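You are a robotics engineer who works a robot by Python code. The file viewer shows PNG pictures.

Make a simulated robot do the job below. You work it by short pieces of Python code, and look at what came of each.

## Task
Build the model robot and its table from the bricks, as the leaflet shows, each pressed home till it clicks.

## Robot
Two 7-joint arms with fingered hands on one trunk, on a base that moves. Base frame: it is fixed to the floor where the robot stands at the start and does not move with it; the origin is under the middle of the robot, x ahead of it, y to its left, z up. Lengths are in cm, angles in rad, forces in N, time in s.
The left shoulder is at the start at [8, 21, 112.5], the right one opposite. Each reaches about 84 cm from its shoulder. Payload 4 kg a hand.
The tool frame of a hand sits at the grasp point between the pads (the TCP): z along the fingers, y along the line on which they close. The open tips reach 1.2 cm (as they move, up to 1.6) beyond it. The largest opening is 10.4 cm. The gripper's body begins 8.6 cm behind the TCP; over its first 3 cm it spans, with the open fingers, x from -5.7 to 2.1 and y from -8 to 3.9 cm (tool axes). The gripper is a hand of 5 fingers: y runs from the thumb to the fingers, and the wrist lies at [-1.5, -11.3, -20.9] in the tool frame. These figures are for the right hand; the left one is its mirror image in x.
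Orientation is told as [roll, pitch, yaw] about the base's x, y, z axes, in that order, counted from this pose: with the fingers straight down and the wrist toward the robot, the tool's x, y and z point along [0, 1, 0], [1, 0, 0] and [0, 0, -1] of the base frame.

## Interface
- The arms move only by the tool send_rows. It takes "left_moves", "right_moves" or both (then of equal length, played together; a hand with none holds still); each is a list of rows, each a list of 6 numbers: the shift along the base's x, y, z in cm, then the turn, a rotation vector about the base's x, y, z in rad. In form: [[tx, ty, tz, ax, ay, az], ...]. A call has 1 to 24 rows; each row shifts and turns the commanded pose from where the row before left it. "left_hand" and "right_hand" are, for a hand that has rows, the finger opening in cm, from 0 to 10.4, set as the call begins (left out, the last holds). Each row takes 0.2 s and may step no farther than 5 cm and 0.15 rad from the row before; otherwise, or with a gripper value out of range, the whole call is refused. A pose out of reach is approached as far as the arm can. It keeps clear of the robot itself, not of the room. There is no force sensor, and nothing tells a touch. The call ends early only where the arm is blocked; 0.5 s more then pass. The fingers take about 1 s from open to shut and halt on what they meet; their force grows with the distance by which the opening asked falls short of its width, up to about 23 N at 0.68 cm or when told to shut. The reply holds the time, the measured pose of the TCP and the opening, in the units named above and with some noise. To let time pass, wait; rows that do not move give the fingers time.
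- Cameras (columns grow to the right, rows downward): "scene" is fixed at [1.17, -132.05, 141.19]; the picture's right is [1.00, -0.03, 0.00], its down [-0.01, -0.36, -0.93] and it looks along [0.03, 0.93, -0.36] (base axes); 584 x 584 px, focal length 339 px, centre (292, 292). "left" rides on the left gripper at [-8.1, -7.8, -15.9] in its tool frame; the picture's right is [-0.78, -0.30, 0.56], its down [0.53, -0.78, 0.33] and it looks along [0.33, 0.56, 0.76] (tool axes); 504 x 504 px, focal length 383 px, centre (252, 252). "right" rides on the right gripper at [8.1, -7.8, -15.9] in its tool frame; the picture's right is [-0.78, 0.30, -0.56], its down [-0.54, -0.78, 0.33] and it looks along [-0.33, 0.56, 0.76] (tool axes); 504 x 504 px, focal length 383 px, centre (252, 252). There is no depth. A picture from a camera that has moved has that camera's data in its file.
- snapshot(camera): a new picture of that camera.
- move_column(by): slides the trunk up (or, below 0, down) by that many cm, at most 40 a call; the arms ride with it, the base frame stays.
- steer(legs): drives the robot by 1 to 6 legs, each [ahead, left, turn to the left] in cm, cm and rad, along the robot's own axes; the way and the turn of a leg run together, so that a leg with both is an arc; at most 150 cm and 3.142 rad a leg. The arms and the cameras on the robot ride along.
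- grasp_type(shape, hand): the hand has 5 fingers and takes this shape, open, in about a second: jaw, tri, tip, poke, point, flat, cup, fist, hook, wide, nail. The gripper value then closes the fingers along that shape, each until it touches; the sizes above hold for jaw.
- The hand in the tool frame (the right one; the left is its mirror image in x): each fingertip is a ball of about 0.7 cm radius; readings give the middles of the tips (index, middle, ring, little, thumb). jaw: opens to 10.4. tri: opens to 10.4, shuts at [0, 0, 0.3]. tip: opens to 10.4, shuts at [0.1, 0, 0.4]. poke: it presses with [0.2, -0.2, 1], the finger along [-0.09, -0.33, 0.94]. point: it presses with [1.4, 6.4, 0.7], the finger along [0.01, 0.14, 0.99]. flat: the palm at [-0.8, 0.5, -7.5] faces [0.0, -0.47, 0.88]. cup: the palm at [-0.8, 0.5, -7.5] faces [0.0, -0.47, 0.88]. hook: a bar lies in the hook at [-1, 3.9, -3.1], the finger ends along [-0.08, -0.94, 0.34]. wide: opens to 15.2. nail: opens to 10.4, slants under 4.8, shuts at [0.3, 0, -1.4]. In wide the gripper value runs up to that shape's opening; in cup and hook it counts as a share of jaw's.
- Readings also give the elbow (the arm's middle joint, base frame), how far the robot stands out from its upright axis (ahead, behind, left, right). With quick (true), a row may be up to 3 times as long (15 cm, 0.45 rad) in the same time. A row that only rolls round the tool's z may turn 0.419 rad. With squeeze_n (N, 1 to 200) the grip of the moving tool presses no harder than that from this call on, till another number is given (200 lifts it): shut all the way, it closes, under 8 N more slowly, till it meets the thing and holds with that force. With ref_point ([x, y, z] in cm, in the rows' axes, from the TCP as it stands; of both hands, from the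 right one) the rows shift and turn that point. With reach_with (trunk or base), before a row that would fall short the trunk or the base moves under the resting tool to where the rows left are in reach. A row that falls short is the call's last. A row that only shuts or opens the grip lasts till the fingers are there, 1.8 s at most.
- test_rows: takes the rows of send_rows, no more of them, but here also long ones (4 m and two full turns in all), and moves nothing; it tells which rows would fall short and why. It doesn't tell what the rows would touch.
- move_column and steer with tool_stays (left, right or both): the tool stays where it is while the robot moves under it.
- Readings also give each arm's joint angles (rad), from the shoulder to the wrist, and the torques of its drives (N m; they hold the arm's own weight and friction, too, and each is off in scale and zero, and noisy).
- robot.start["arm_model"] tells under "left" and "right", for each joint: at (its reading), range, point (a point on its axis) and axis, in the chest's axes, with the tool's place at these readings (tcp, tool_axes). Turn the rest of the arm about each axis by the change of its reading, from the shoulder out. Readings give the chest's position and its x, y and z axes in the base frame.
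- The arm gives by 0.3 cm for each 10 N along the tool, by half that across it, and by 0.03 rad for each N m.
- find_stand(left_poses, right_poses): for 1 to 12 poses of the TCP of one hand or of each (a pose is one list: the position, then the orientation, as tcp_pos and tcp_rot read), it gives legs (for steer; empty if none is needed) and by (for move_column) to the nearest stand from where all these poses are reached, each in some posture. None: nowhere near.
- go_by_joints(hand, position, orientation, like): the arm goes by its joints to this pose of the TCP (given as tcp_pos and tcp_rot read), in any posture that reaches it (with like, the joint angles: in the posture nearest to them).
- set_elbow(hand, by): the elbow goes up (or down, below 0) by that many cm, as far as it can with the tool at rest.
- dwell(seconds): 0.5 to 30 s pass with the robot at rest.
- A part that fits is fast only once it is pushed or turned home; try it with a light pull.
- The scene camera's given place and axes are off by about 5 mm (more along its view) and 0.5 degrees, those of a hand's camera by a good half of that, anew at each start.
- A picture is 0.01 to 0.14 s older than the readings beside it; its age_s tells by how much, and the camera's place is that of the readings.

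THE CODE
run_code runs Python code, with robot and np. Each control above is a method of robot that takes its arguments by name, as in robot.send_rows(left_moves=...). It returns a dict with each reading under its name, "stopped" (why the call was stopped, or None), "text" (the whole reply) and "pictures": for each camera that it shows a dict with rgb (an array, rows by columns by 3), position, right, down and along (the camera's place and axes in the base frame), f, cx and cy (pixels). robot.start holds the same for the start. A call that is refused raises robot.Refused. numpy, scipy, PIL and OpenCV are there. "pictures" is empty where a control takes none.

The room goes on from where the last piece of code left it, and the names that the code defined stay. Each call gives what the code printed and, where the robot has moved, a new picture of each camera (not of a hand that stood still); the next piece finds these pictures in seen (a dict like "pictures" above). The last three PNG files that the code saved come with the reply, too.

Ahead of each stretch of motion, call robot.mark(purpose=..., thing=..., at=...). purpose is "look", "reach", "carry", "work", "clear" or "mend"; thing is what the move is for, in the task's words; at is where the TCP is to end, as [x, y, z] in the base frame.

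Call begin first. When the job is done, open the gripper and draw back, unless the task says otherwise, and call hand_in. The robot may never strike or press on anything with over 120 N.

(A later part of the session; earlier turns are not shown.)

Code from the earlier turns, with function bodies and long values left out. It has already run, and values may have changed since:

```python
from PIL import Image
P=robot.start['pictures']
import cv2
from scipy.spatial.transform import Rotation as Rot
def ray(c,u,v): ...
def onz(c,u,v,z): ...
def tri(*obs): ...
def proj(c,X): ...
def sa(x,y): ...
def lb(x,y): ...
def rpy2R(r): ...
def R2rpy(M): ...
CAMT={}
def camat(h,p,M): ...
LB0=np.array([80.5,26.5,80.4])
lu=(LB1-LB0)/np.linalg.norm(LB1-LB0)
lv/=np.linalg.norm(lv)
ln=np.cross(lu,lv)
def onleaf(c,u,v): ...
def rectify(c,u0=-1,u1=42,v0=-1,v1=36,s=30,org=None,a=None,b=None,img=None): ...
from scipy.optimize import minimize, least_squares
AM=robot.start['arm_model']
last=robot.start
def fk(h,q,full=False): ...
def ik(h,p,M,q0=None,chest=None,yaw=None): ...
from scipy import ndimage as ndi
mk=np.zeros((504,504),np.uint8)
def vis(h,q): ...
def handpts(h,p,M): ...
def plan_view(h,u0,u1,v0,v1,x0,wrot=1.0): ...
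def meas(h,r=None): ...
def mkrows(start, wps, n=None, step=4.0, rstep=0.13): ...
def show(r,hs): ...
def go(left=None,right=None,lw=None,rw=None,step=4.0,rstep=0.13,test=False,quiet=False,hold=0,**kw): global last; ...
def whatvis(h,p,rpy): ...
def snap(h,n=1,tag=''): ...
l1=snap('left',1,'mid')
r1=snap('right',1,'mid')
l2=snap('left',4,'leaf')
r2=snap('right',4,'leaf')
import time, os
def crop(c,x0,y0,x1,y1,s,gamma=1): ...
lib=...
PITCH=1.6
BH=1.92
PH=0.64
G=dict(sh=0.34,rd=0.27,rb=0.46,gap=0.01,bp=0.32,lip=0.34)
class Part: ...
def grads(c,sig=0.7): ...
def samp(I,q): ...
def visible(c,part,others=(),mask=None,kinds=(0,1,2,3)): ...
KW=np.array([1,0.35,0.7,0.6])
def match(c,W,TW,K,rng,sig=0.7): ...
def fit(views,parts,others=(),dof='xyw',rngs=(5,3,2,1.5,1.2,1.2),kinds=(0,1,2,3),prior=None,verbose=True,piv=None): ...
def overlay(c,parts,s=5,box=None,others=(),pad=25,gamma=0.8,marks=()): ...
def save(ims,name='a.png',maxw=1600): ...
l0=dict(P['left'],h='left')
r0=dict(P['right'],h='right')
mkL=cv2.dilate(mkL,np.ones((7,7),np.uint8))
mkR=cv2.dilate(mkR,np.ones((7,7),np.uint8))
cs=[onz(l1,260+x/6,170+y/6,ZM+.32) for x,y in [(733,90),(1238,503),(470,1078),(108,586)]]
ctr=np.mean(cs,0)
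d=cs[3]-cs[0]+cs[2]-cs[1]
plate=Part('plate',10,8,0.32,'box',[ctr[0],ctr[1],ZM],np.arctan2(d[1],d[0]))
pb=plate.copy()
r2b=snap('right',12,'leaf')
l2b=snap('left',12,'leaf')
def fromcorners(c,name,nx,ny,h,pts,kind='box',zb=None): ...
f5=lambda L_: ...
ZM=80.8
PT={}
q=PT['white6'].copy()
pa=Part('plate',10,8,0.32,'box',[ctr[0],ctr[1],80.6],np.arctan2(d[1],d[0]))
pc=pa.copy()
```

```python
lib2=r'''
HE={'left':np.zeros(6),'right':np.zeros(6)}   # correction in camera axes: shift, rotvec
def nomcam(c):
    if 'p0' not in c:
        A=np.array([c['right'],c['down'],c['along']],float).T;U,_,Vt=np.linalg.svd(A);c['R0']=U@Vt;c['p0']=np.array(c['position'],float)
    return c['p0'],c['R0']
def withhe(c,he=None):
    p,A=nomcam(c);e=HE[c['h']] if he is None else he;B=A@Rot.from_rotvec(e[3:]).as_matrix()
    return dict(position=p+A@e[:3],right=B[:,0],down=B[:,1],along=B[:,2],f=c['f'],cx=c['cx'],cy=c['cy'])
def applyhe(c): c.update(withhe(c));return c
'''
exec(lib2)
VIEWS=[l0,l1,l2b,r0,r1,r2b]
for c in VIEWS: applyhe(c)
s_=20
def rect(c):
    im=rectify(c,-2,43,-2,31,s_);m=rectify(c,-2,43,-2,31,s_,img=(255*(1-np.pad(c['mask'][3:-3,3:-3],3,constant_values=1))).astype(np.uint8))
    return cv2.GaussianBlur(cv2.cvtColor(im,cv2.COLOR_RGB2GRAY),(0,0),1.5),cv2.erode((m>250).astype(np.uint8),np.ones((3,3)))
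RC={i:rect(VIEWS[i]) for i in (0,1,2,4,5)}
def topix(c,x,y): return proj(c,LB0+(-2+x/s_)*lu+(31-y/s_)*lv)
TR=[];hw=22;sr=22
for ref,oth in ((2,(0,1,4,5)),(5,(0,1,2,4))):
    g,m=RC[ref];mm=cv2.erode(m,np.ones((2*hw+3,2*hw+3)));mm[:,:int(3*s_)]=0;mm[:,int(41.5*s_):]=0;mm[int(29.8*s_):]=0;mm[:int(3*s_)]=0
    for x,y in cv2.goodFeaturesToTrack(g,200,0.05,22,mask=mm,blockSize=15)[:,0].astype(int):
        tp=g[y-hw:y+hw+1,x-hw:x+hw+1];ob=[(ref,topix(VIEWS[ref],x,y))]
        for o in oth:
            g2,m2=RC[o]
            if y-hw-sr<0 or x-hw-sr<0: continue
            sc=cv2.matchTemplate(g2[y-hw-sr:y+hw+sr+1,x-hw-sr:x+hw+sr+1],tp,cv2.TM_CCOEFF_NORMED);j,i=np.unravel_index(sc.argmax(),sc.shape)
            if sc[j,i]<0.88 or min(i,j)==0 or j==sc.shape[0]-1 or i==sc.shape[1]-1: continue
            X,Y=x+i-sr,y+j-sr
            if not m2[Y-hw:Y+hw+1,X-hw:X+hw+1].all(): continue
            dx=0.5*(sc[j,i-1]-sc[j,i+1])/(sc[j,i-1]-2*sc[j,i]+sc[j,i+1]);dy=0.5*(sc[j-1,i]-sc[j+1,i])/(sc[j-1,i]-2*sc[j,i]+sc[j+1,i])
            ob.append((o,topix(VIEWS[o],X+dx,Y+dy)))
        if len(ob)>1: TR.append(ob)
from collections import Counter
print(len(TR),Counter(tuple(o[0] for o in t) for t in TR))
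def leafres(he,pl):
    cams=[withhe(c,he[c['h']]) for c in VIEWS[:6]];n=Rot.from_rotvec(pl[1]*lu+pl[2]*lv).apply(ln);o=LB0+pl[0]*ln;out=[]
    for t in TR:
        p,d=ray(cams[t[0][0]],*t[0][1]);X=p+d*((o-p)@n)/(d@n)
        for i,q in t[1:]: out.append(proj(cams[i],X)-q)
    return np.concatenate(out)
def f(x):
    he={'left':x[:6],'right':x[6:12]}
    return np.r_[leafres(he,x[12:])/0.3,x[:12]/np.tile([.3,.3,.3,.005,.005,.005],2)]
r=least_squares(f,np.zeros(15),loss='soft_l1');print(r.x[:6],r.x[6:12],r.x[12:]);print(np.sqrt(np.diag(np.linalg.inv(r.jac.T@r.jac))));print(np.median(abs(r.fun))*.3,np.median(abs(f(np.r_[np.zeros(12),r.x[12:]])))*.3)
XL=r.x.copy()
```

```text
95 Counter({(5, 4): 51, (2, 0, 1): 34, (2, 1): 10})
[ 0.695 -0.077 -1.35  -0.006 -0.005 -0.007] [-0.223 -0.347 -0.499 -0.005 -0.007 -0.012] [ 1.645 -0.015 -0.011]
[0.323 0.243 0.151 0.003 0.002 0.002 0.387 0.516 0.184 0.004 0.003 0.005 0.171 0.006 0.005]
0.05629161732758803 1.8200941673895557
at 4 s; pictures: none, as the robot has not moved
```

```python
lib3=r'''
OBS=[]  # (view, part name, local pts, matched px, normals, weights)
def addobs(c,pt,others=(),kinds=(0,1,2,3),name=None,rng=1.2):
    X,T,K=visible(c,pt,others,kinds=kinds);W=pt.p+X@pt.R.T;m,n,w=match(c,W,T@pt.R.T,K,rng);k=w>0.05
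    OBS.append((c,name or pt.name,X[k],m[k],n[k],w[k]))
'''
exec(lib3)
ZM=81.3
for k in PT: PT[k].p[2]=ZM
def regrab(c,pt,px,local):
    # shift the part horizontally so that its local point falls on the pixel
    X=pt.p+pt.R@np.array(local,float);Y=onz(c,*px,X[2]);pt.p=pt.p+Y-X;return pt
ims=[]
def solo(c,pt,dof='xyzw',kinds=(0,1,2,3),rngs=(3,2,1.5,1.2,1.2),add=True,s=5):
    fit(c,pt,dof=dof,kinds=(0,1,2),rngs=rngs,verbose=False);fit(c,pt,dof=dof,kinds=kinds,rngs=(1.2,1.2))
    if add: addobs(c,pt,kinds=kinds)
    ims.append(overlay(c,[pt],s,pad=8));return pt
solo(l1,pa.copy(),kinds=(0,1),s=3);solo(l0,pa.copy(),kinds=(0,1),s=3)
q=regrab(l2b,pa.copy(),(322.5,466.5),(-8,-6.4,.32));print(q.p);solo(l2b,q,kinds=(0,1,3))
for k,pts in dict(white6=[(318,550),(155,203),(302,172),(463,510)],wplA=[(355,1295),(30,928),(183,825),(497,1170)],orange=[(875,1050),(718,805),(838,738),(995,970)],gray4=[(945,598),(1193,628),(1197,530),(955,492)],gray3B=[(557,1402),(815,1403),(828,1234),(580,1230)]).items():
    o=PT[k];PT[k]=fromcorners(r1,k,o.nx,o.ny,o.h,f5(pts));solo(r1,PT[k].copy())
q=regrab(r2b,PT['white6'].copy(),(49,464),(4.8,1.6,BH));solo(r2b,q)
q=regrab(r0,PT['gray4'].copy(),(32,122),(-3.2,1.6,BH));solo(r0,q)
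save(ims,'a.png')
```

```text
fit plate    p [64.995 28.06  81.052] yaw 1.877 tilt [0. 0.] moved [-0.    -0.     0.001 -0.   ] rms 0.23 q 0.51 n 708
fit plate    p [64.974 27.899 81.085] yaw 1.876 tilt [0. 0.] moved [ 0.03   0.007 -0.019 -0.001] rms 0.26 q 0.50 n 708
[65.238 28.033 81.05 ]
fit plate    p [65.489 27.967 80.754] yaw 1.875 tilt [0. 0.] moved [ 0.169 -0.077 -0.336  0.003] rms 0.19 q 0.62 n 69
white6 [3.091 9.636 3.215 9.751]
fit white6   p [67.83  -8.425 82.329] yaw 0.854 tilt [0. 0.] moved [-0.001  0.003  0.021 -0.   ] rms 0.22 q 0.45 n 496
wplA [3.259 9.702 3.22  9.676]
fit wplA     p [ 54.312 -14.994  81.969] yaw 1.136 tilt [0. 0.] moved [0.002 0.009 0.039 0.   ] rms 0.20 q 0.50 n 466
orange [3.197 6.413 3.126 6.421]
fit orange   p [ 61.364 -24.272  82.098] yaw 0.962 tilt [0. 0.] moved [ 0.015 -0.    -0.016  0.   ] rms 0.26 q 0.42 n 366
gray4 [2.998 6.356 2.874 6.397]
fit gray4    p [ 71.321 -26.045  81.793] yaw -1.278 tilt [0. 0.] moved [-0.014 -0.002  0.047 -0.   ] rms 0.29 q 0.36 n 366
gray3B [3.088 4.794 3.16  4.8  ]
fit gray3B   p [ 52.415 -24.731  81.542] yaw -1.247 tilt [0. 0.] moved [ 0.002 -0.003  0.028  0.001] rms 0.20 q 0.42 n 304
fit white6   p [67.784 -8.047 81.76 ] yaw 0.853 tilt [0. 0.] moved [ 0.037  0.023 -0.078  0.002] rms 0.19 q 0.62 n 178
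fit gray4    p [ 71.201 -25.818  81.792] yaw -1.275 tilt [0. 0.] moved [ 0.023  0.008 -0.005  0.   ] rms 0.32 q 0.34 n 336
at 4 s; pictures: a.png
```

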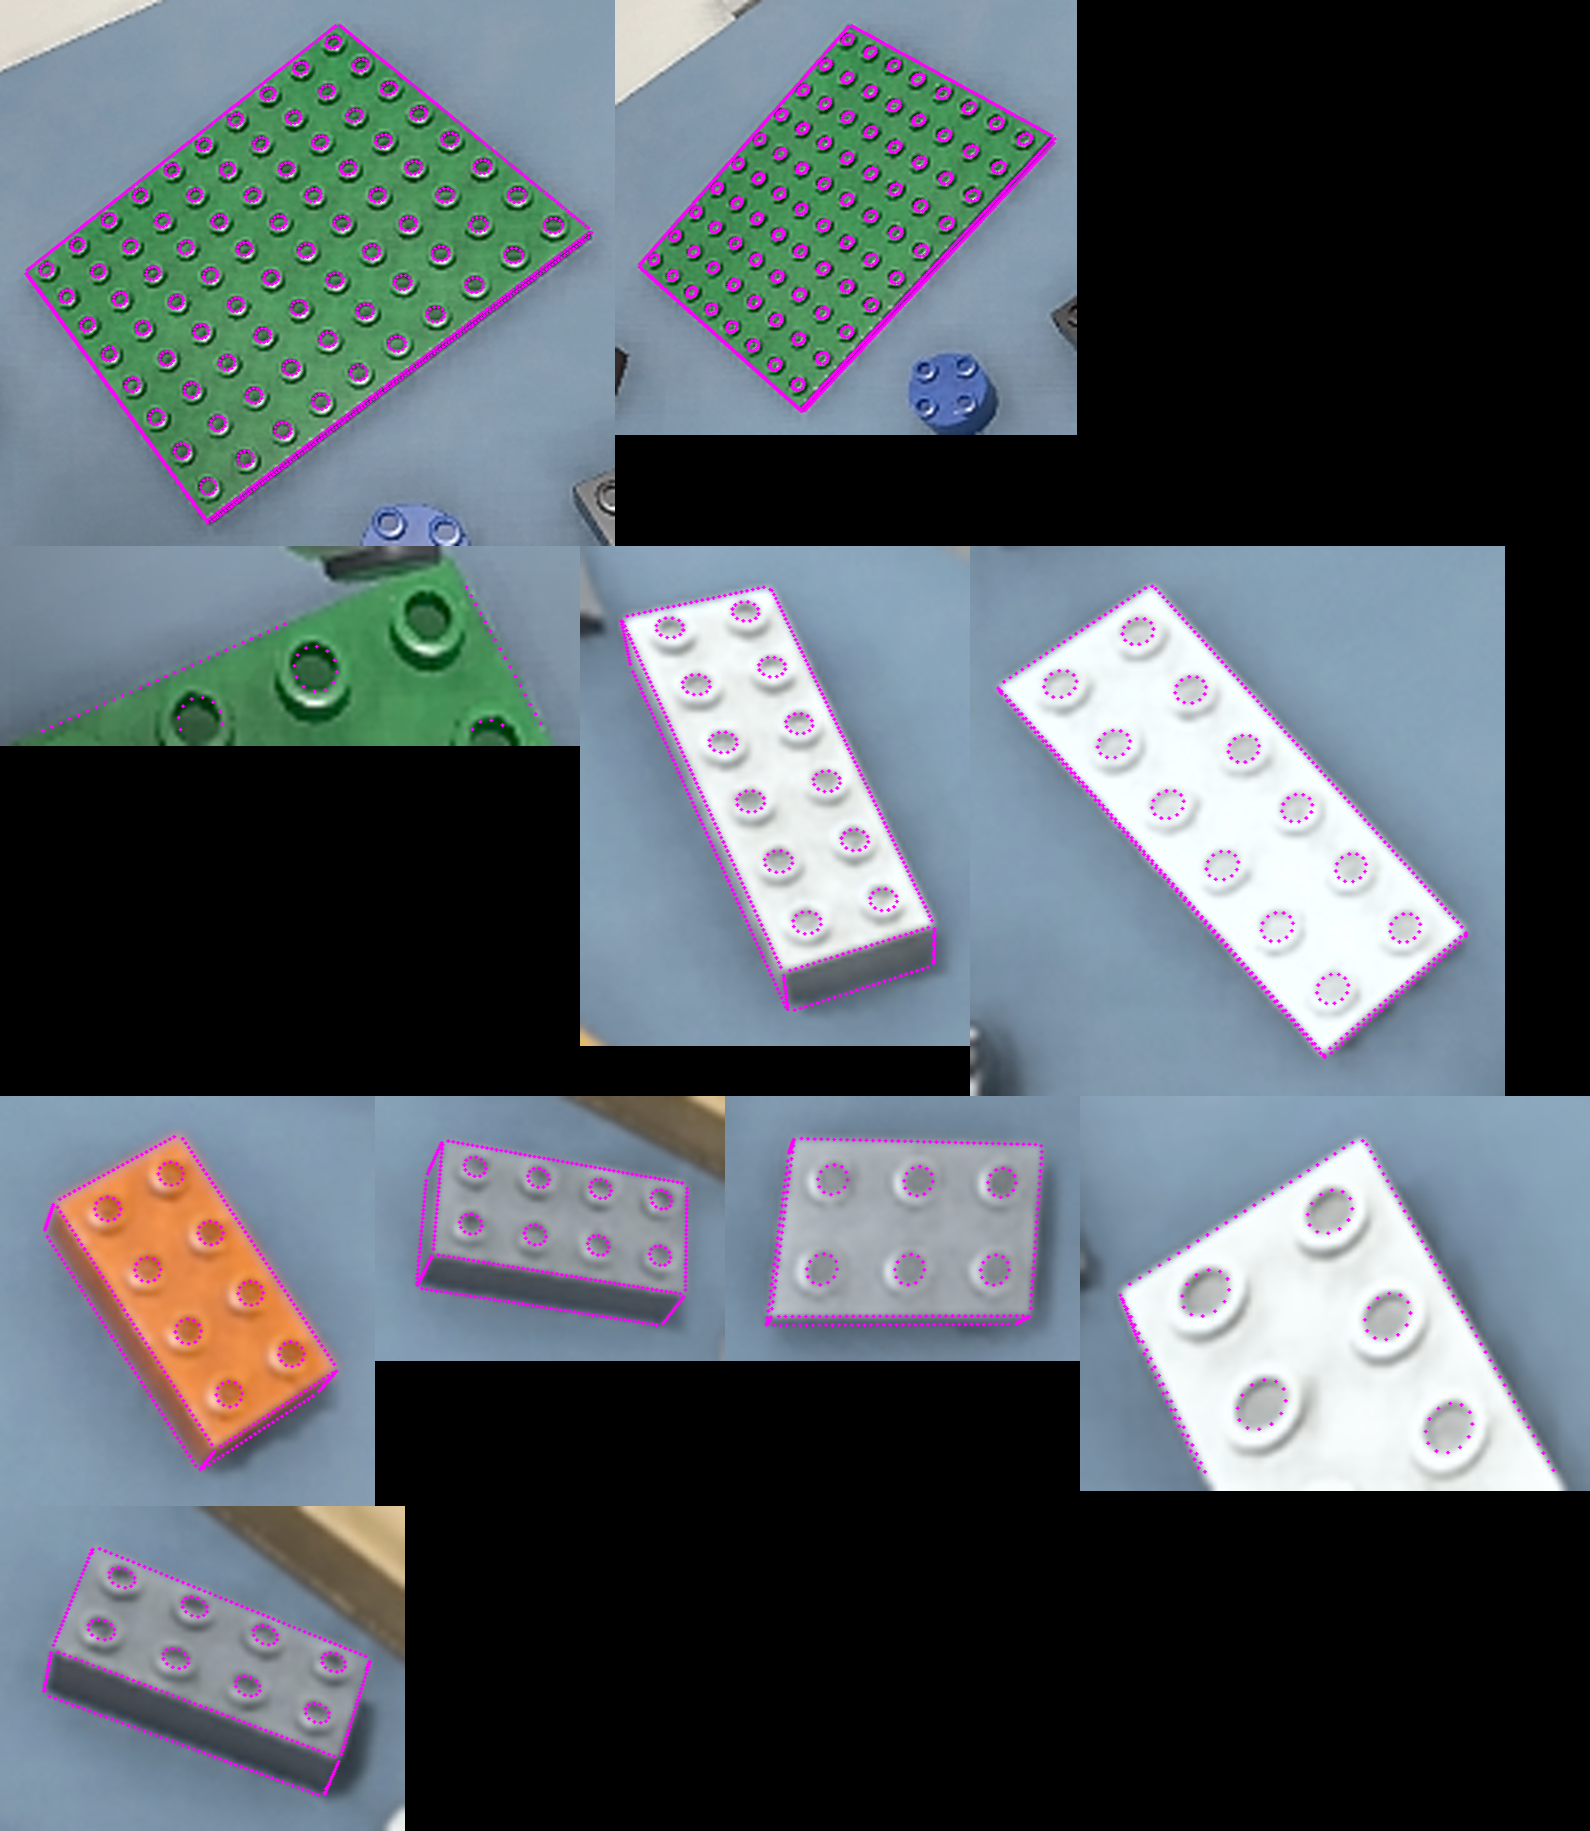

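```python
PT['plate']=pa
lib4=r'''
def ba(init,fixscale=True,leaf=True,obs=None,zfix=None,verbose=True,viewsig=0.02):
    obs=OBS if obs is None else obs
    names=sorted({o[1] for o in obs});vs=[]
    for c in [o[0] for o in obs]+(VIEWS[:6] if leaf else []):
        if not any(c is v for v in vs): vs.append(c)
    vi={id(v):i for i,v in enumerate(vs)}
    x0=np.r_[HE['left'],HE['right'],XL[12:],ZM,0,0,np.concatenate([[*init[n].p[:2],init[n].yaw] for n in names]),np.zeros(len(obs)),np.zeros(3*len(vs))]
    o1=18+3*len(names);o2=o1+len(obs)
    def f(x):
        he={'left':x[:6],'right':x[6:12]};cams=[]
        for i,c in enumerate(vs):
            k=withhe(c,he[c['h']]);k['position']=k['position']+x[o2+3*i:o2+3*i+3];cams.append(k)
        out=[]
        for j,(c,nm,X,m,n,w) in enumerate(obs):
            a=x[18+3*names.index(nm):][:3];pt=init[nm];isS=X[:,2]>pt.h+0.1
            Y=X*(1+x[16]);Y[~isS,:2]+=x[o1+j]*np.clip(X[~isS,:2]/[pt.nx*.79,pt.ny*.79],-1,1)**9
            dz=getattr(pt,'dz',0)+(x[17] if nm.startswith('plate') else 0)
            W=Y@Rot.from_euler('z',a[2]).as_matrix().T+[a[0],a[1],x[15]+dz]
            out.append(((proj(cams[vi[id(c)]],W)-m)*n).sum(1)*np.sqrt(w*min(1,60/w.sum()))/0.3)
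        if leaf:
            pl=x[12:15];n=Rot.from_rotvec(pl[1]*lu+pl[2]*lv).apply(ln);o=LB0+pl[0]*ln
            for (a,b),(qa,qb) in TRG.items():
                ca,cb=cams[vi[id(VIEWS[a])]],cams[vi[id(VIEWS[b])]]
                d=ca['along']+np.outer((qa[:,0]-252)/ca['f'],ca['right'])+np.outer((qa[:,1]-252)/ca['f'],ca['down'])
                Xw=ca['position']+d*(((o-ca['position'])@n)/(d@n))[:,None];out.append((proj(cb,Xw)-qb).ravel()/0.3)
        else: out.append(x[12:15]-x0[12:15])
        out+=[x[:12]/np.tile([.3,.3,.3,.005,.005,.005],2),[x[16]/(1e-5 if fixscale else .02),x[17]/0.05],x[o1:o2]/0.05,x[o2:]/viewsig]
        if zfix is not None: out.append([(x[15]-zfix)/0.02])
        return np.concatenate(out)
    r=least_squares(f,x0,loss='soft_l1',f_scale=2.5,x_scale='jac');x=r.x;sd=np.sqrt(np.diag(np.linalg.pinv(r.jac.T@r.jac)))
    if verbose:
        print('L',x[:6].round(4),'sd',sd[:6]);print('R',x[6:12].round(4),'sd',sd[6:12]);print('ZM %.3f (%.3f) scale %.4f (%.4f) bp %.3f cost %.1f'%(x[15],sd[15],x[16],sd[16],x[17],r.cost),'leaf',x[12:15])
        print('bias',x[o1:o2]);print('view',np.linalg.norm(x[o2:].reshape(-1,3),axis=1))
    return x,{n:x[18+3*i:21+3*i] for i,n in enumerate(names)}
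'''
exec(lib4)
TRG={}
for t in TR:
    for i,q in t[1:]: TRG.setdefault((t[0][0],i),[]).append((t[0][1],q))
TRG={k:(np.array([a for a,b in v]),np.array([b for a,b in v])) for k,v in TRG.items()}
x,ps=ba(PT);print(ps)
x2,ps2=ba(PT,fixscale=False);print(ps2)
x3,ps3=ba(PT,fixscale=False,viewsig=0.1)
```

```text
L [ 0.167 -0.3   -0.528 -0.003 -0.004 -0.008] sd [0.16  0.098 0.158 0.002 0.001 0.002]
R [ 0.407  0.191  0.151 -0.008 -0.008 -0.004] sd [0.206 0.097 0.153 0.002 0.001 0.002]
ZM 81.500 (0.090) scale 0.0000 (0.0000) bp 0.013 cost 512.6 leaf [ 0.741 -0.014 -0.011]
bias [ 0.013  0.021 -0.027  0.024  0.015  0.006 -0.001 -0.008  0.002  0.004]
view [0.071 0.043 0.018 0.159 0.033 0.047]
{'gray3B': array([ 51.89 , -24.986,  -1.243]), 'gray4': array([ 70.77 , -26.228,  -1.278]), 'orange': array([ 60.986, -24.509,   0.967]), 'plate': array([65.002, 27.752,  1.884]), 'white6': array([67.529, -8.45 ,  0.858]), 'wplA': array([ 53.807, -15.181,   1.141])}
L [ 0.174 -0.28  -0.53  -0.003 -0.004 -0.008] sd [0.165 0.152 0.158 0.002 0.001 0.002]
R [ 0.396  0.206  0.152 -0.008 -0.008 -0.004] sd [0.214 0.131 0.153 0.002 0.001 0.002]
ZM 81.476 (0.164) scale 0.0004 (0.0023) bp 0.014 cost 512.6 leaf [ 0.731 -0.014 -0.011]
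bias [ 0.013  0.02  -0.027  0.024  0.014  0.006 -0.002 -0.008  0.002  0.003]
view [0.072 0.043 0.018 0.16  0.032 0.047]
{'gray3B': array([ 51.878, -24.983,  -1.243]), 'gray4': array([ 70.764, -26.225,  -1.278]), 'orange': array([ 60.977, -24.505,   0.967]), 'plate': array([64.995, 27.748,  1.884]), 'white6': array([67.522, -8.441,  0.858]), 'wplA': array([ 53.795, -15.175,   1.141])}
L [ 0.081 -0.208 -0.224  0.    -0.003 -0.008] sd [0.214 0.199 0.203 0.002 0.001 0.003]
R [ 0.231  0.195  0.142 -0.007 -0.006 -0.006] sd [0.254 0.198 0.193 0.002 0.001 0.002]
ZM 81.349 (0.266) scale 0.0010 (0.0041) bp 0.004 cost 477.9 leaf [ 0.42  -0.008 -0.016]
bias [ 0.002  0.01  -0.031  0.026  0.016  0.009  0.005 -0.006  0.003  0.011]
view [0.098 0.082 0.088 0.147 0.076 0.143]
at 4 s; pictures: none, as the robot has not moved
```

```python
def mirror(t,Rc):
    Sx=np.diag([-1,1,1.]);return Sx@t,Sx@Rc@np.diag([-1,1,1.])
tL,RL=CAMT['left'];tR,RR=CAMT['right'];tm,Rm=mirror(tL,RL)
U,_,Vt=np.linalg.svd(Rm+RR);RcR=U@Vt;print(RcR.T.round(4))
CAMT['right']=(np.array([8.12,-7.8,-15.92]),RcR);CAMT['left']=mirror(*CAMT['right'])
def tcp_of(c):
    p,A=nomcam(c);t,Rc=CAMT[c['h']];M=A@Rc.T;return p-M@t,M
for c in VIEWS:
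    p,M=tcp_of(c);print(c['h'],p,R2rpy(M).round(4))
for r in (robot.start,last):
  for h in ('left','right'):
    p,M=fk(h,r[h+'_joint angles']);A=np.array(r['chest axes']).T;print('fk',h,A@p+r['chest position'],R2rpy(A@M).round(4),'read',r[h+'_tcp_pos'])
print(seen['left']['position'],seen['right']['position'],last['pictures'].keys())
```

```text
[[-0.776  0.296 -0.556]
 [-0.535 -0.777  0.333]
 [-0.334  0.556  0.761]]
left [ 39.528  33.496 112.417] [-0.001  0.001  0.001]
left [ 51.903  33.093 103.832] [-0.151 -0.046  0.1  ]
left [74.484 26.259 93.927] [-0.7   -0.372  0.24 ]
right [ 49.856 -43.805 111.881] [ 0.001  0.001 -0.002]
right [ 54.15  -26.945 107.088] [ 0.247  0.003 -0.033]
right [ 73.669 -13.258  96.717] [ 0.493 -0.269 -0.141]
fk left [ 39.293  33.455 112.373] [-0.001  0.001 -0.001] read [39.49, 33.58, 112.42]
fk right [ 49.746 -43.898 111.931] [-0.001 -0.001 -0.002] read [49.84, -43.93, 111.82]
fk left [74.293 26.182 94.023] [-0.7   -0.375  0.239] read [74.44, 26.16, 93.94]
fk right [ 73.62 -13.33  96.85] [ 0.493 -0.272 -0.139] read [73.79, -13.43, 96.56]
[ 60.32  26.96 107.31] [ 61.47 -11.92 111.87] dict_keys([])
at 4 s; pictures: none, as the robot has not moved
```

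```python
def shiftpx(a,b,box):
    x0,y0,x1,y1=box;A=cv2.cvtColor(a['rgb'],cv2.COLOR_RGB2GRAY)[y0:y1,x0:x1].astype(np.float32);B=cv2.cvtColor(b['rgb'],cv2.COLOR_RGB2GRAY)[y0:y1,x0:x1].astype(np.float32)
    W=np.eye(2,3,dtype=np.float32);_,W=cv2.findTransformECC(A,B,W,cv2.MOTION_TRANSLATION);return W[:,2]
for i in range(3):
    last=robot.dwell(seconds=0.5)
    a=snap('left',2);b=snap('right',2)
    print(last['t'],last['left_tcp_pos'],tcp_of(a)[0],shiftpx(l2b,a,(260,60,490,380)),'|',last['right_tcp_pos'],tcp_of(b)[0],shiftpx(r2b,b,(20,40,240,380)),last['chest position'],last['robot x, y, heading'])
    print(R2rpy(tcp_of(a)[1]).round(4),R2rpy(tcp_of(b)[1]).round(4),last['right_joint angles'],last['right_joint torques'])
```

```text
4.1 [74.53, 26.35, 93.88] [74.446 26.196 93.867] [0.864 0.356] | [73.74, -13.34, 96.67] [ 73.88  -13.351  96.686] [-0.248  0.034] [0.38, -0.05, 112.45] [-0.28, 0.01, 0.002]
[-0.699 -0.371  0.241] [ 0.492 -0.27  -0.139] [0.517, 1.236, -1.065, 1.133, 0.876, -0.831, 0.738] [0.62, 15.28, 4.08, 2.95, -0.1, 0.97, 0.0]
4.6 [74.54, 26.35, 93.86] [74.461 26.206 93.852] [1.046 0.207] | [73.77, -13.31, 96.69] [ 73.917 -13.311  96.704] [-0.073  0.454] [0.39, -0.04, 112.45] [-0.28, 0.01, 0.002]
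[-0.699 -0.371  0.241] [ 0.492 -0.27  -0.139] [0.515, 1.236, -1.065, 1.133, 0.876, -0.831, 0.738] [0.46, 16.02, 3.94, 3.16, -0.15, 1.0, -0.03]
5.1 [74.54, 26.35, 93.86] [74.461 26.204 93.852] [0.974 0.239] | [73.77, -13.31, 96.69] [ 73.908 -13.312  96.705] [-0.123  0.562] [0.39, -0.04, 112.45] [-0.28, 0.01, 0.002]
[-0.699 -0.371  0.241] [ 0.492 -0.27  -0.139] [0.515, 1.236, -1.065, 1.133, 0.876, -0.831, 0.738] [0.64, 15.76, 3.95, 3.06, -0.12, 0.98, -0.01]
at 5 s; pictures: scene
```

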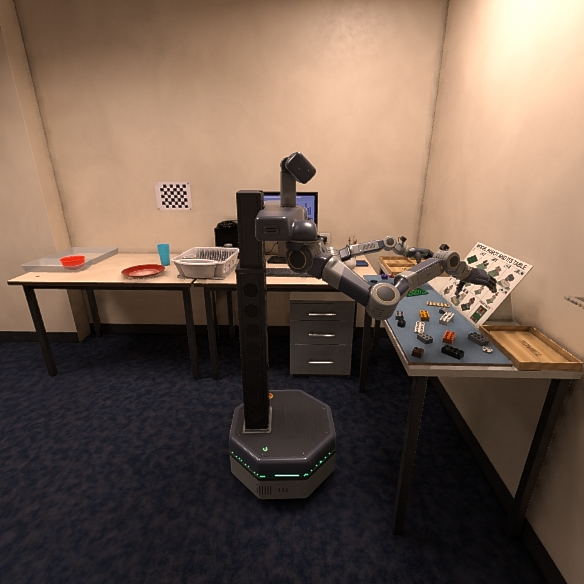

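```python
x,ps=ba(PT,viewsig=0.07)
def adopt(x,ps=None):
    global ZM,XL
    HE['left']=x[:6].copy();HE['right']=x[6:12].copy();ZM=float(x[15]);XL=x[:15].copy()
    for c in VIEWS: applyhe(c)
    if ps:
        for n,a in ps.items():
            if n in PT: PT[n].p=np.array([a[0],a[1],ZM+getattr(PT[n],'dz',0)]);PT[n].R=Rot.from_euler('z',a[2]).as_matrix()
adopt(x,ps)
t3=lambda L_:[(x/3,y/3) for x,y in L_]
PT['blackB']=fromcorners(l0,'blackB',4,2,BH,t3([(1330,735),(1480,628),(1422,577),(1280,678)]))
PT['tan']=fromcorners(l0,'tan',6,2,PH,t3([(1360,298),(1316,145),(1382,114),(1440,268)]))
PT['brownB']=fromcorners(l0,'brownB',2,2,BH,t3([(775,760),(825,765),(838,703),(790,700)]))
PT['purple']=fromcorners(l0,'purple',2,2,BH,t3([(757,922),(803,893),(780,842),(736,872)]))
PT['tile']=fromcorners(l0,'tile',2,2,PH,t3([(882,987),(943,1008),(961,940),(903,926)]),'tile')
PT['blackA']=fromcorners(r0,'blackA',4,2,BH,[(28,283),(92,277),(88,252),(25,257)])
def fromstuds(c,name,h,pts):
    q=np.array([onz(c,u,v,ZM+h+G['sh']) for u,v in pts]);d=q[1]-q[0]+q[2]-q[3]
    return Part(name,2,2,h,'round',[*q.mean(0)[:2],ZM],np.arctan2(d[1],d[0]))
PT['blue']=fromstuds(l1,'blue',BH,[(260+x/6,170+y/6) for x,y in [(820,1193),(937,1213),(943,1105),(830,1087)]])
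PT['red']=fromstuds(l0,'red',PH,t3([(712,852),(732,832),(714,813),(693,835)]))
PT['wround']=fromstuds(r1,'wround',PH,f5([(1266,708),(1317,738),(1340,693),(1287,660)]))
a=onz(l1,187.5,293,ZM+PH);b=onz(l1,179.5,274.5,ZM+PH);c_=onz(l1,242,255,ZM+PH);d_=c_-a;d_/=np.linalg.norm(d_)
PT['wplB']=Part('wplB',6,2,PH,'box',[*((a+b)/2+4.8*d_)[:2],ZM],np.arctan2(d_[1],d_[0]))
ims=[]
for k,vs in dict(blackB=[l0,l1],tan=[l0],brownB=[l0,l1],purple=[l0],tile=[l0],blackA=[r0,r1],blue=[l0,l1],red=[l0],wround=[r0,r1],wplB=[l0,l1]).items():
    fit(vs,PT[k],rngs=(2.4,2,1.5,1.2));ims+=[overlay(v,[PT[k]],5,pad=8) for v in vs]
save(ims)
Sb=snap('scene',16);save(crop(Sb,385,290,505,370,12),'b.png')
```

```text
L [ 0.1   -0.281 -0.279 -0.    -0.003 -0.009] sd [0.196 0.141 0.192 0.002 0.001 0.003]
R [ 0.287  0.186  0.141 -0.007 -0.006 -0.005] sd [0.24  0.158 0.178 0.002 0.001 0.002]
ZM 81.429 (0.128) scale 0.0000 (0.0000) bp 0.006 cost 481.0 leaf [ 0.476 -0.009 -0.016]
bias [ 0.005  0.014 -0.03   0.026  0.016  0.009  0.004 -0.006  0.003  0.009]
view [0.091 0.076 0.068 0.149 0.057 0.106]
blackB [3.119 6.307 2.989 6.208]
tan [3.1   9.675 2.839 9.78 ]
brownB [3.3   3.094 3.297 2.988]
purple [3.049 2.83  3.108 2.84 ]
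tile [2.929 3.213 3.077 3.001]
blackA [2.85  6.338 3.013 6.325]
fit blackB   p [52.393 19.357 81.429] yaw -1.459 tilt [0. 0.] moved [-0.01   0.047 -0.   ] rms 0.35 q 0.34 n 534
fit tan      p [72.103  7.596 81.429] yaw -0.348 tilt [0. 0.] moved [ 0.004 -0.039 -0.012] rms 0.22 q 0.52 n 465
fit brownB   p [64.367 42.127 81.429] yaw -2.299 tilt [0. 0.] moved [ 0.034  0.145 -0.05 ] rms 0.36 q 0.35 n 481
fit purple   p [58.177 46.916 81.429] yaw -1.594 tilt [0. 0.] moved [ 0.092  0.146 -0.047] rms 0.30 q 0.38 n 240
fit tile     p [50.971 41.638 81.429] yaw -2.348 tilt [0. 0.] moved [-0.034  0.089 -0.036] rms 0.25 q 0.52 n 165
fit blackA   p [ 57.347 -34.725  81.429] yaw -0.888 tilt [0. 0.] moved [-0.064 -0.159  0.007] rms 0.33 q 0.30 n 471
fit blue     p [53.117 27.45  81.429] yaw -2.042 tilt [0. 0.] moved [ 0.063 -0.063  0.018] rms 0.38 q 0.27 n 370
fit red      p [62.885 49.357 81.429] yaw -1.279 tilt [0. 0.] moved [-0.07  -0.012  0.038] rms 0.40 q 0.28 n 165
fit wround   p [ 70.67  -33.086  81.429] yaw -1.739 tilt [0. 0.] moved [-0.053  0.026 -0.031] rms 0.37 q 0.24 n 328
fit wplB     p [73.137 46.487 81.429] yaw -1.374 tilt [0. 0.] moved [-0.121  0.262 -0.032] rms 0.23 q 0.46 n 379
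at 5 s; pictures: a.png, b.png
```

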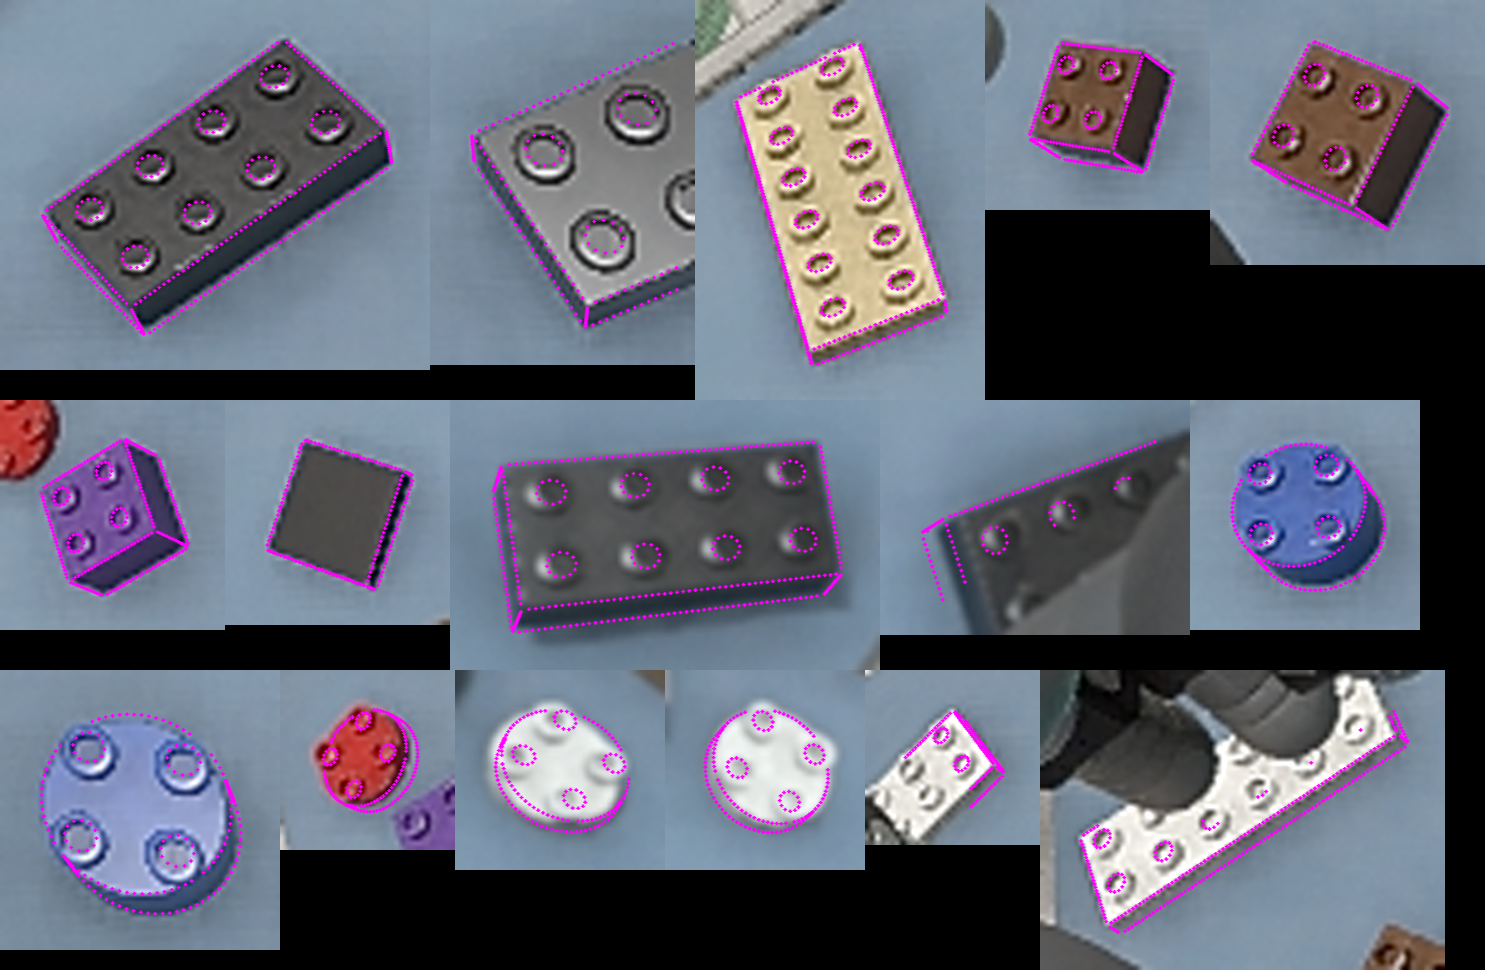

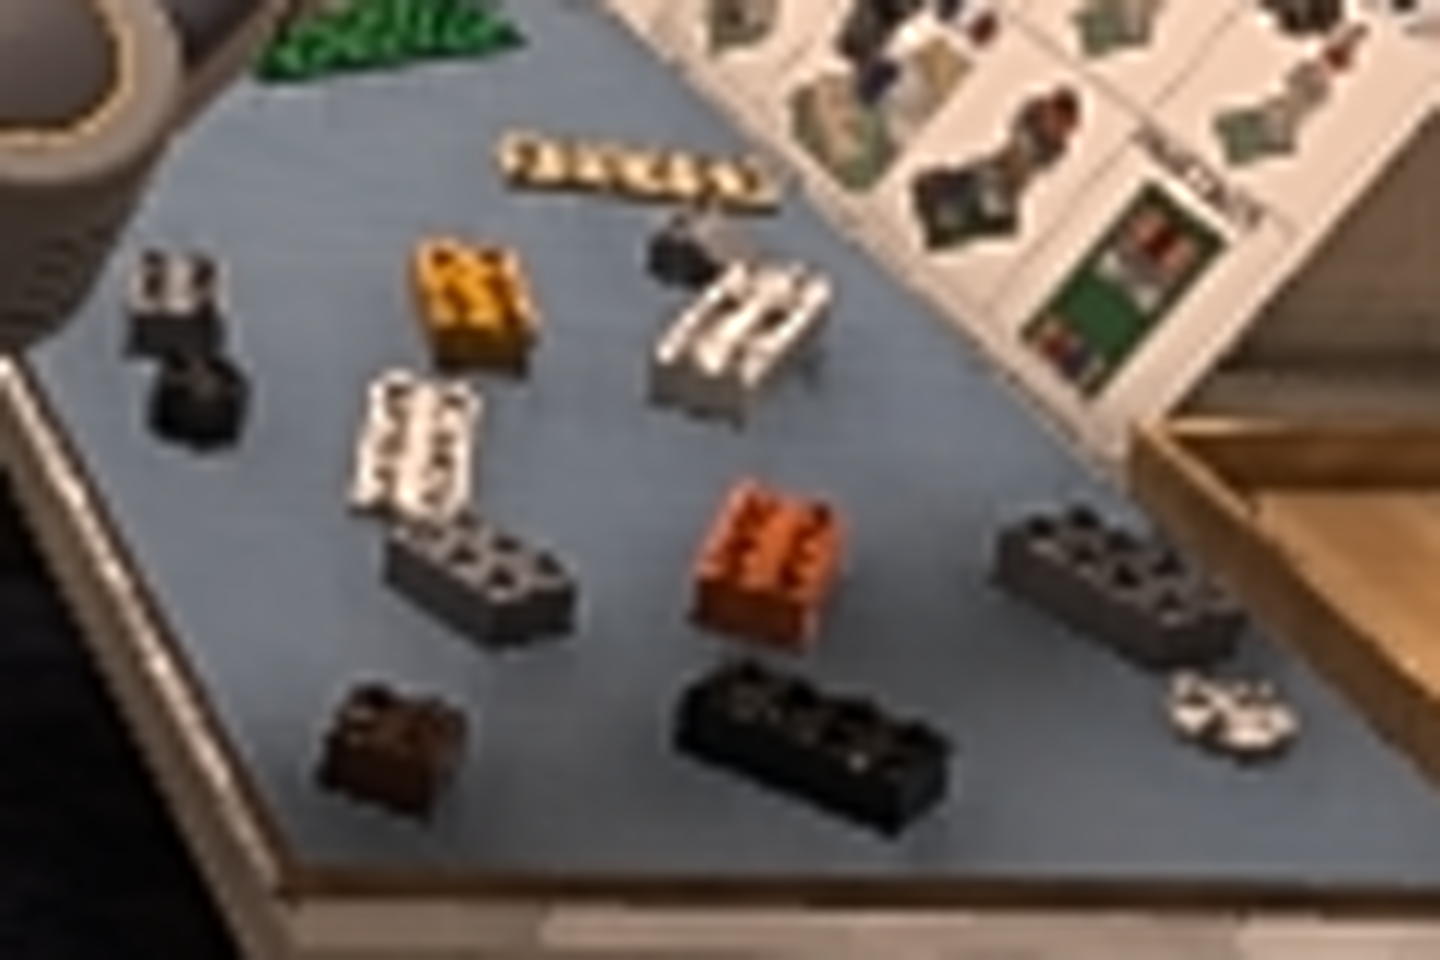

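```python
s12=lambda L_:[(385+x/12,290+y/12) for x,y in L_]
# correct the scene camera's direction with known bricks
kn=[('orange',(772,545)),('gray3B',(478,565)),('blackA',(812,728)),('gray4',(1120,570)),('white6',(738,322)),('wplA',(415,445))]
dq=np.array([np.array(s12([q])[0])-proj(Sb,PT[k].p+[0,0,PT[k].h]) for k,q in kn]);print(dq)
Sb['cx']+=np.median(dq[:,0]);Sb['cy']+=np.median(dq[:,1])
PT['yellow']=fromcorners(Sb,'yellow',4,2,BH,s12([(435,340),(412,248),(505,243),(535,330)]))
PT['gray3A']=fromcorners(Sb,'gray3A',3,2,BH,s12([(128,320),(135,257),(218,257),(222,320)]))
PT['brownA']=fromcorners(Sb,'brownA',2,2,BH,s12([(325,742),(355,695),(467,712),(437,762)]))
q=onz(Sb,*s12([(202,378)])[0],ZM+BH);PT['bround']=Part('bround',2,2,BH,'round',[q[0],q[1],ZM],0)
# slope from the right hand's close picture: ridge corner, lip corners
a=onz(r2b,62/6,404+385/6,ZM+BH);b=onz(r2b,252/6,404+322/6,ZM+.34);c_=onz(r2b,155/6,404+100/6,ZM+.34);print(a,b,c_,np.linalg.norm(b-c_))
e=(c_-b)/np.linalg.norm(c_-b);dx=np.array([e[1],-e[0],0]);dx*=np.sign(dx@(b-a))
PT['slope']=Part('slope',2,2,BH,'slope',[*((b+c_)/2-1.59*dx)[:2],ZM],np.arctan2(dx[1],dx[0]))
fit([r2b],PT['slope'],rngs=(2.4,2,1.5,1.2))
regrab(r1,PT['yellow'],(138/5,140+632/5),(-3.19,-1.59,BH));fit(r1,PT['yellow'])
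for k,v in PT.items(): print(k,v.p[:2],round(v.yaw,3))
save([overlay(Sb,[v for v in PT.values()],12,(385,290,505,370)),overlay(r2b,[PT['slope']],5),overlay(r1,[PT['slope'],PT['yellow']],4)])
```

```text
[[0.612 1.436]
 [0.472 2.129]
 [0.733 2.047]
 [0.346 1.627]
 [0.139 1.693]
 [0.75  1.23 ]]
yellow [3.744 7.908 3.478 7.512]
gray3A [3.19  5.567 2.918 5.487]
brownA [2.91  3.071 2.965 3.226]
[68.832 -1.622 83.349] [70.212 -2.595 81.769] [72.267 -0.317 81.769] 3.0684764204656565
fit slope    p [69.95  -0.489 81.429] yaw -0.742 tilt [0. 0.] moved [-0.109 -0.098 -0.008] rms 0.23 q 0.43 n 116
fit yellow   p [59.466 -5.705 81.429] yaw 1.322 tilt [0. 0.] moved [-0.132 -0.113  0.017] rms 0.25 q 0.48 n 119
white6 [67.586 -8.396] 0.858
wplA [ 53.856 -15.145] 1.141
orange [ 61.05  -24.474] 0.967
gray4 [ 70.862 -26.196] -1.277
gray3B [ 51.942 -24.953] -1.242
plate [65.197 27.793] 1.883
blackB [52.393 19.357] -1.459
tan [72.103  7.596] -0.348
brownB [64.367 42.127] -2.299
purple [58.177 46.916] -1.594
tile [50.971 41.638] -2.348
blackA [ 57.347 -34.725] -0.888
blue [53.117 27.45 ] -2.042
red [62.885 49.357] -1.279
wround [ 70.67  -33.086] -1.739
wplB [73.137 46.487] -1.374
yellow [59.466 -5.705] 1.322
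gray3A [49.276 -5.08 ] 1.246
brownA [ 45.779 -34.606] 0.956
bround [ 47.806 -12.236] 0.0
slope [69.95  -0.489] -0.742
at 5 s; pictures: a.png
```

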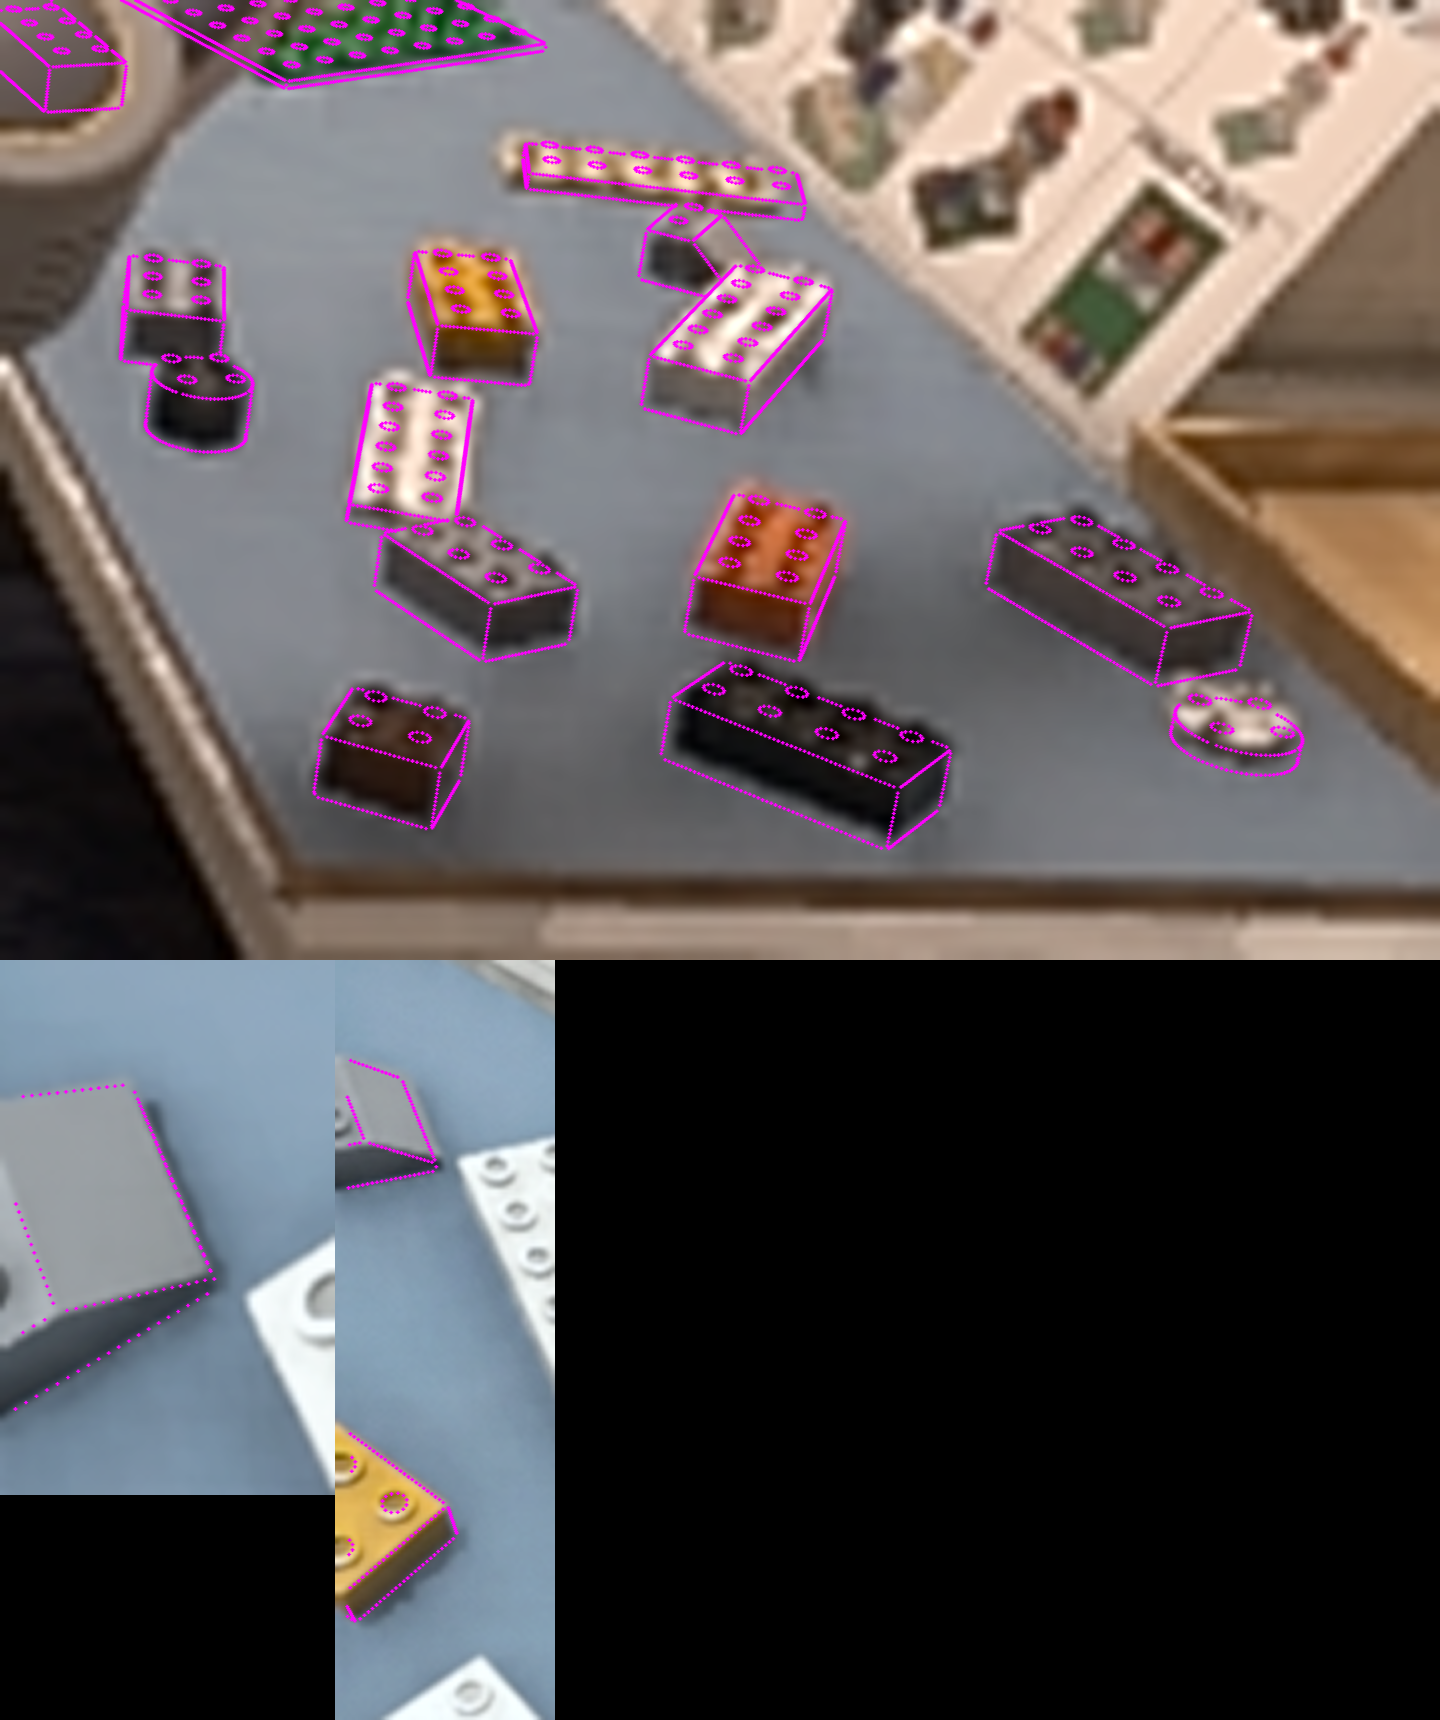

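```python
def rodr(a,t):
    K=np.array([[0,-a[2],a[1]],[a[2],0,-a[0]],[-a[1],a[0],0]]);return np.eye(3)+np.sin(t)*K+(1-np.cos(t))*K@K
AX={h:np.array(AM[h]['axis'])/np.linalg.norm(AM[h]['axis'],axis=1)[:,None] for h in AM};PO={h:np.array(AM[h]['point']) for h in AM};RG={h:np.array(AM[h]['range']) for h in AM}
def fkj(h,q):
    m=AM[h];Rr=np.eye(3);t=np.zeros(3);A=[];Q=[]
    for a,p,d in zip(AX[h],PO[h],np.array(q)-m['at']):
        A.append(Rr@a);Q.append(Rr@p+t);E=rodr(a,d);t=t+Rr@(p-E@p);Rr=Rr@E
    p=Rr@m['tcp']+t;A=np.array(A);Q=np.array(Q)
    return p,Rr@np.array(m['tool_axes']).T,np.vstack([np.cross(A,p-Q).T,A.T]),Q
def ik2(h,p,M,chest,hd,q,n=40):
    A=rodr([0,0,1],hd);pl=A.T@(np.array(p)-chest);Ml=A.T@M;q=np.array(q,float);rg=RG[h]
    for i in range(n):
        a,b,J,Q=fkj(h,q);e=np.r_[pl-a,25*Rot.from_matrix(Ml@b.T).as_rotvec()];J=J*np.array([1,1,1,25,25,25])[:,None]
        Ji=J.T@np.linalg.inv(J@J.T+0.5*np.eye(6));g=np.exp(-(q-rg[:,0])/.3)-np.exp(-(rg[:,1]-q)/.3)
        dq=Ji@e+(np.eye(7)-Ji@J)@(0.5*g)*(i<n-4);dq*=min(1,0.4/abs(dq).max());q=np.clip(q+dq,rg[:,0],rg[:,1])
    mg=min((q-rg[:,0]).min(),(rg[:,1]-q).min());err=np.linalg.norm(e)
    return q,(mg if err<0.1 else -err),A@Q[3]+chest
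pl_=PT['plate']
def cell(i,j,z=0):
    return pl_.p+pl_.R@np.array([(j-4.5)*PITCH,-(i-3.5)*PITCH,0.32+z])
def gp(k): return PT[k].p+[0,0,1.8]
yi,yj,yk=0.312,1.883,-1.259
LONLY=[('blackB',gp('blackB'),.112),('blackA',gp('blackA'),.683),('wplA',gp('wplA'),-.43),('wplB',gp('wplB'),-1.374),('gray4',gp('gray4'),-1.277),('slope',gp('slope'),.829),('yellow',gp('yellow'),-.249),('white6',gp('white6'),-.713),('gray3A',gp('gray3A'),-.325),('gray3B',gp('gray3B'),.329),('bround',gp('bround'),-.7),('wround',gp('wround'),-.168),('orange',gp('orange'),-.604),('tile',gp('tile'),-.777),('brownA',gp('brownA'),-.615),('brownB',gp('brownB'),-.728),('tan',gp('tan'),-1.919),('red',gp('red'),-1.279),('blue',gp('blue'),-.47),('T_i',cell(3.5,7,2),yi),('T_k',cell(3.5,7.5,3),yk),('T_khi',cell(3.5,7.5,18),yk),('T_ihi',cell(3.5,7.5,15),yi),('tab_k',cell(3.5,.5,3),yk)]
def scan(h,L_,chest,hd):
    out={}
    for n,p,y in L_: out[n]=ik2(h,p,rpy2R([0,0,y]),np.array(chest,float),hd,AM[h]['at'])[1]
    return out
t0=time.time()
for ch in [(12,-5,112.4),(16,-5,112.4),(16,-10,112.4),(16,0,112.4),(16,-5,122),(20,-10,120)]:
    o=scan('left',LONLY,ch,0);print(ch,[(k,round(v,2)) for k,v in sorted(o.items(),key=lambda kv:kv[1])[:7]])
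print(time.time()-t0)
```

```text
(12, -5, 112.4) [('wplB', np.float64(-35.61)), ('blackA', np.float64(-24.69)), ('wround', np.float64(-18.9)), ('red', np.float64(-12.18)), ('gray4', np.float64(0.27)), ('tile', np.float64(0.29)), ('tan', np.float64(0.34))]
(16, -5, 112.4) [('wplB', np.float64(-26.96)), ('blackA', np.float64(-19.32)), ('blue', np.float64(0.18)), ('tile', np.float64(0.2)), ('blackB', np.float64(0.21)), ('red', np.float64(0.24)), ('wround', np.float64(0.26))]
(16, -10, 112.4) [('wplB', np.float64(-34.18)), ('red', np.float64(-19.58)), ('blue', np.float64(0.19)), ('tile', np.float64(0.22)), ('gray3A', np.float64(0.25)), ('blackB', np.float64(0.26)), ('blackA', np.float64(0.29))]
(16, 0, 112.4) [('blackA', np.float64(-22.93)), ('wround', np.float64(-10.92)), ('wplB', np.float64(-7.98)), ('blue', np.float64(0.19)), ('blackB', np.float64(0.2)), ('tile', np.float64(0.21)), ('gray4', np.float64(0.32))]
(16, -5, 122) [('wplB', np.float64(-31.99)), ('blackA', np.float64(-24.4)), ('wround', np.float64(-15.93)), ('red', np.float64(-9.01)), ('tile', np.float64(0.22)), ('blue', np.float64(0.24)), ('blackB', np.float64(0.26))]
(20, -10, 120) [('wplB', np.float64(-25.76)), ('red', np.float64(-17.22)), ('blackB', np.float64(0.16)), ('tile', np.float64(0.16)), ('blue', np.float64(0.18)), ('gray3A', np.float64(0.32)), ('gray3B', np.float64(0.33))]
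3.150658369064331
at 5 s; pictures: none, as the robot has not moved
```

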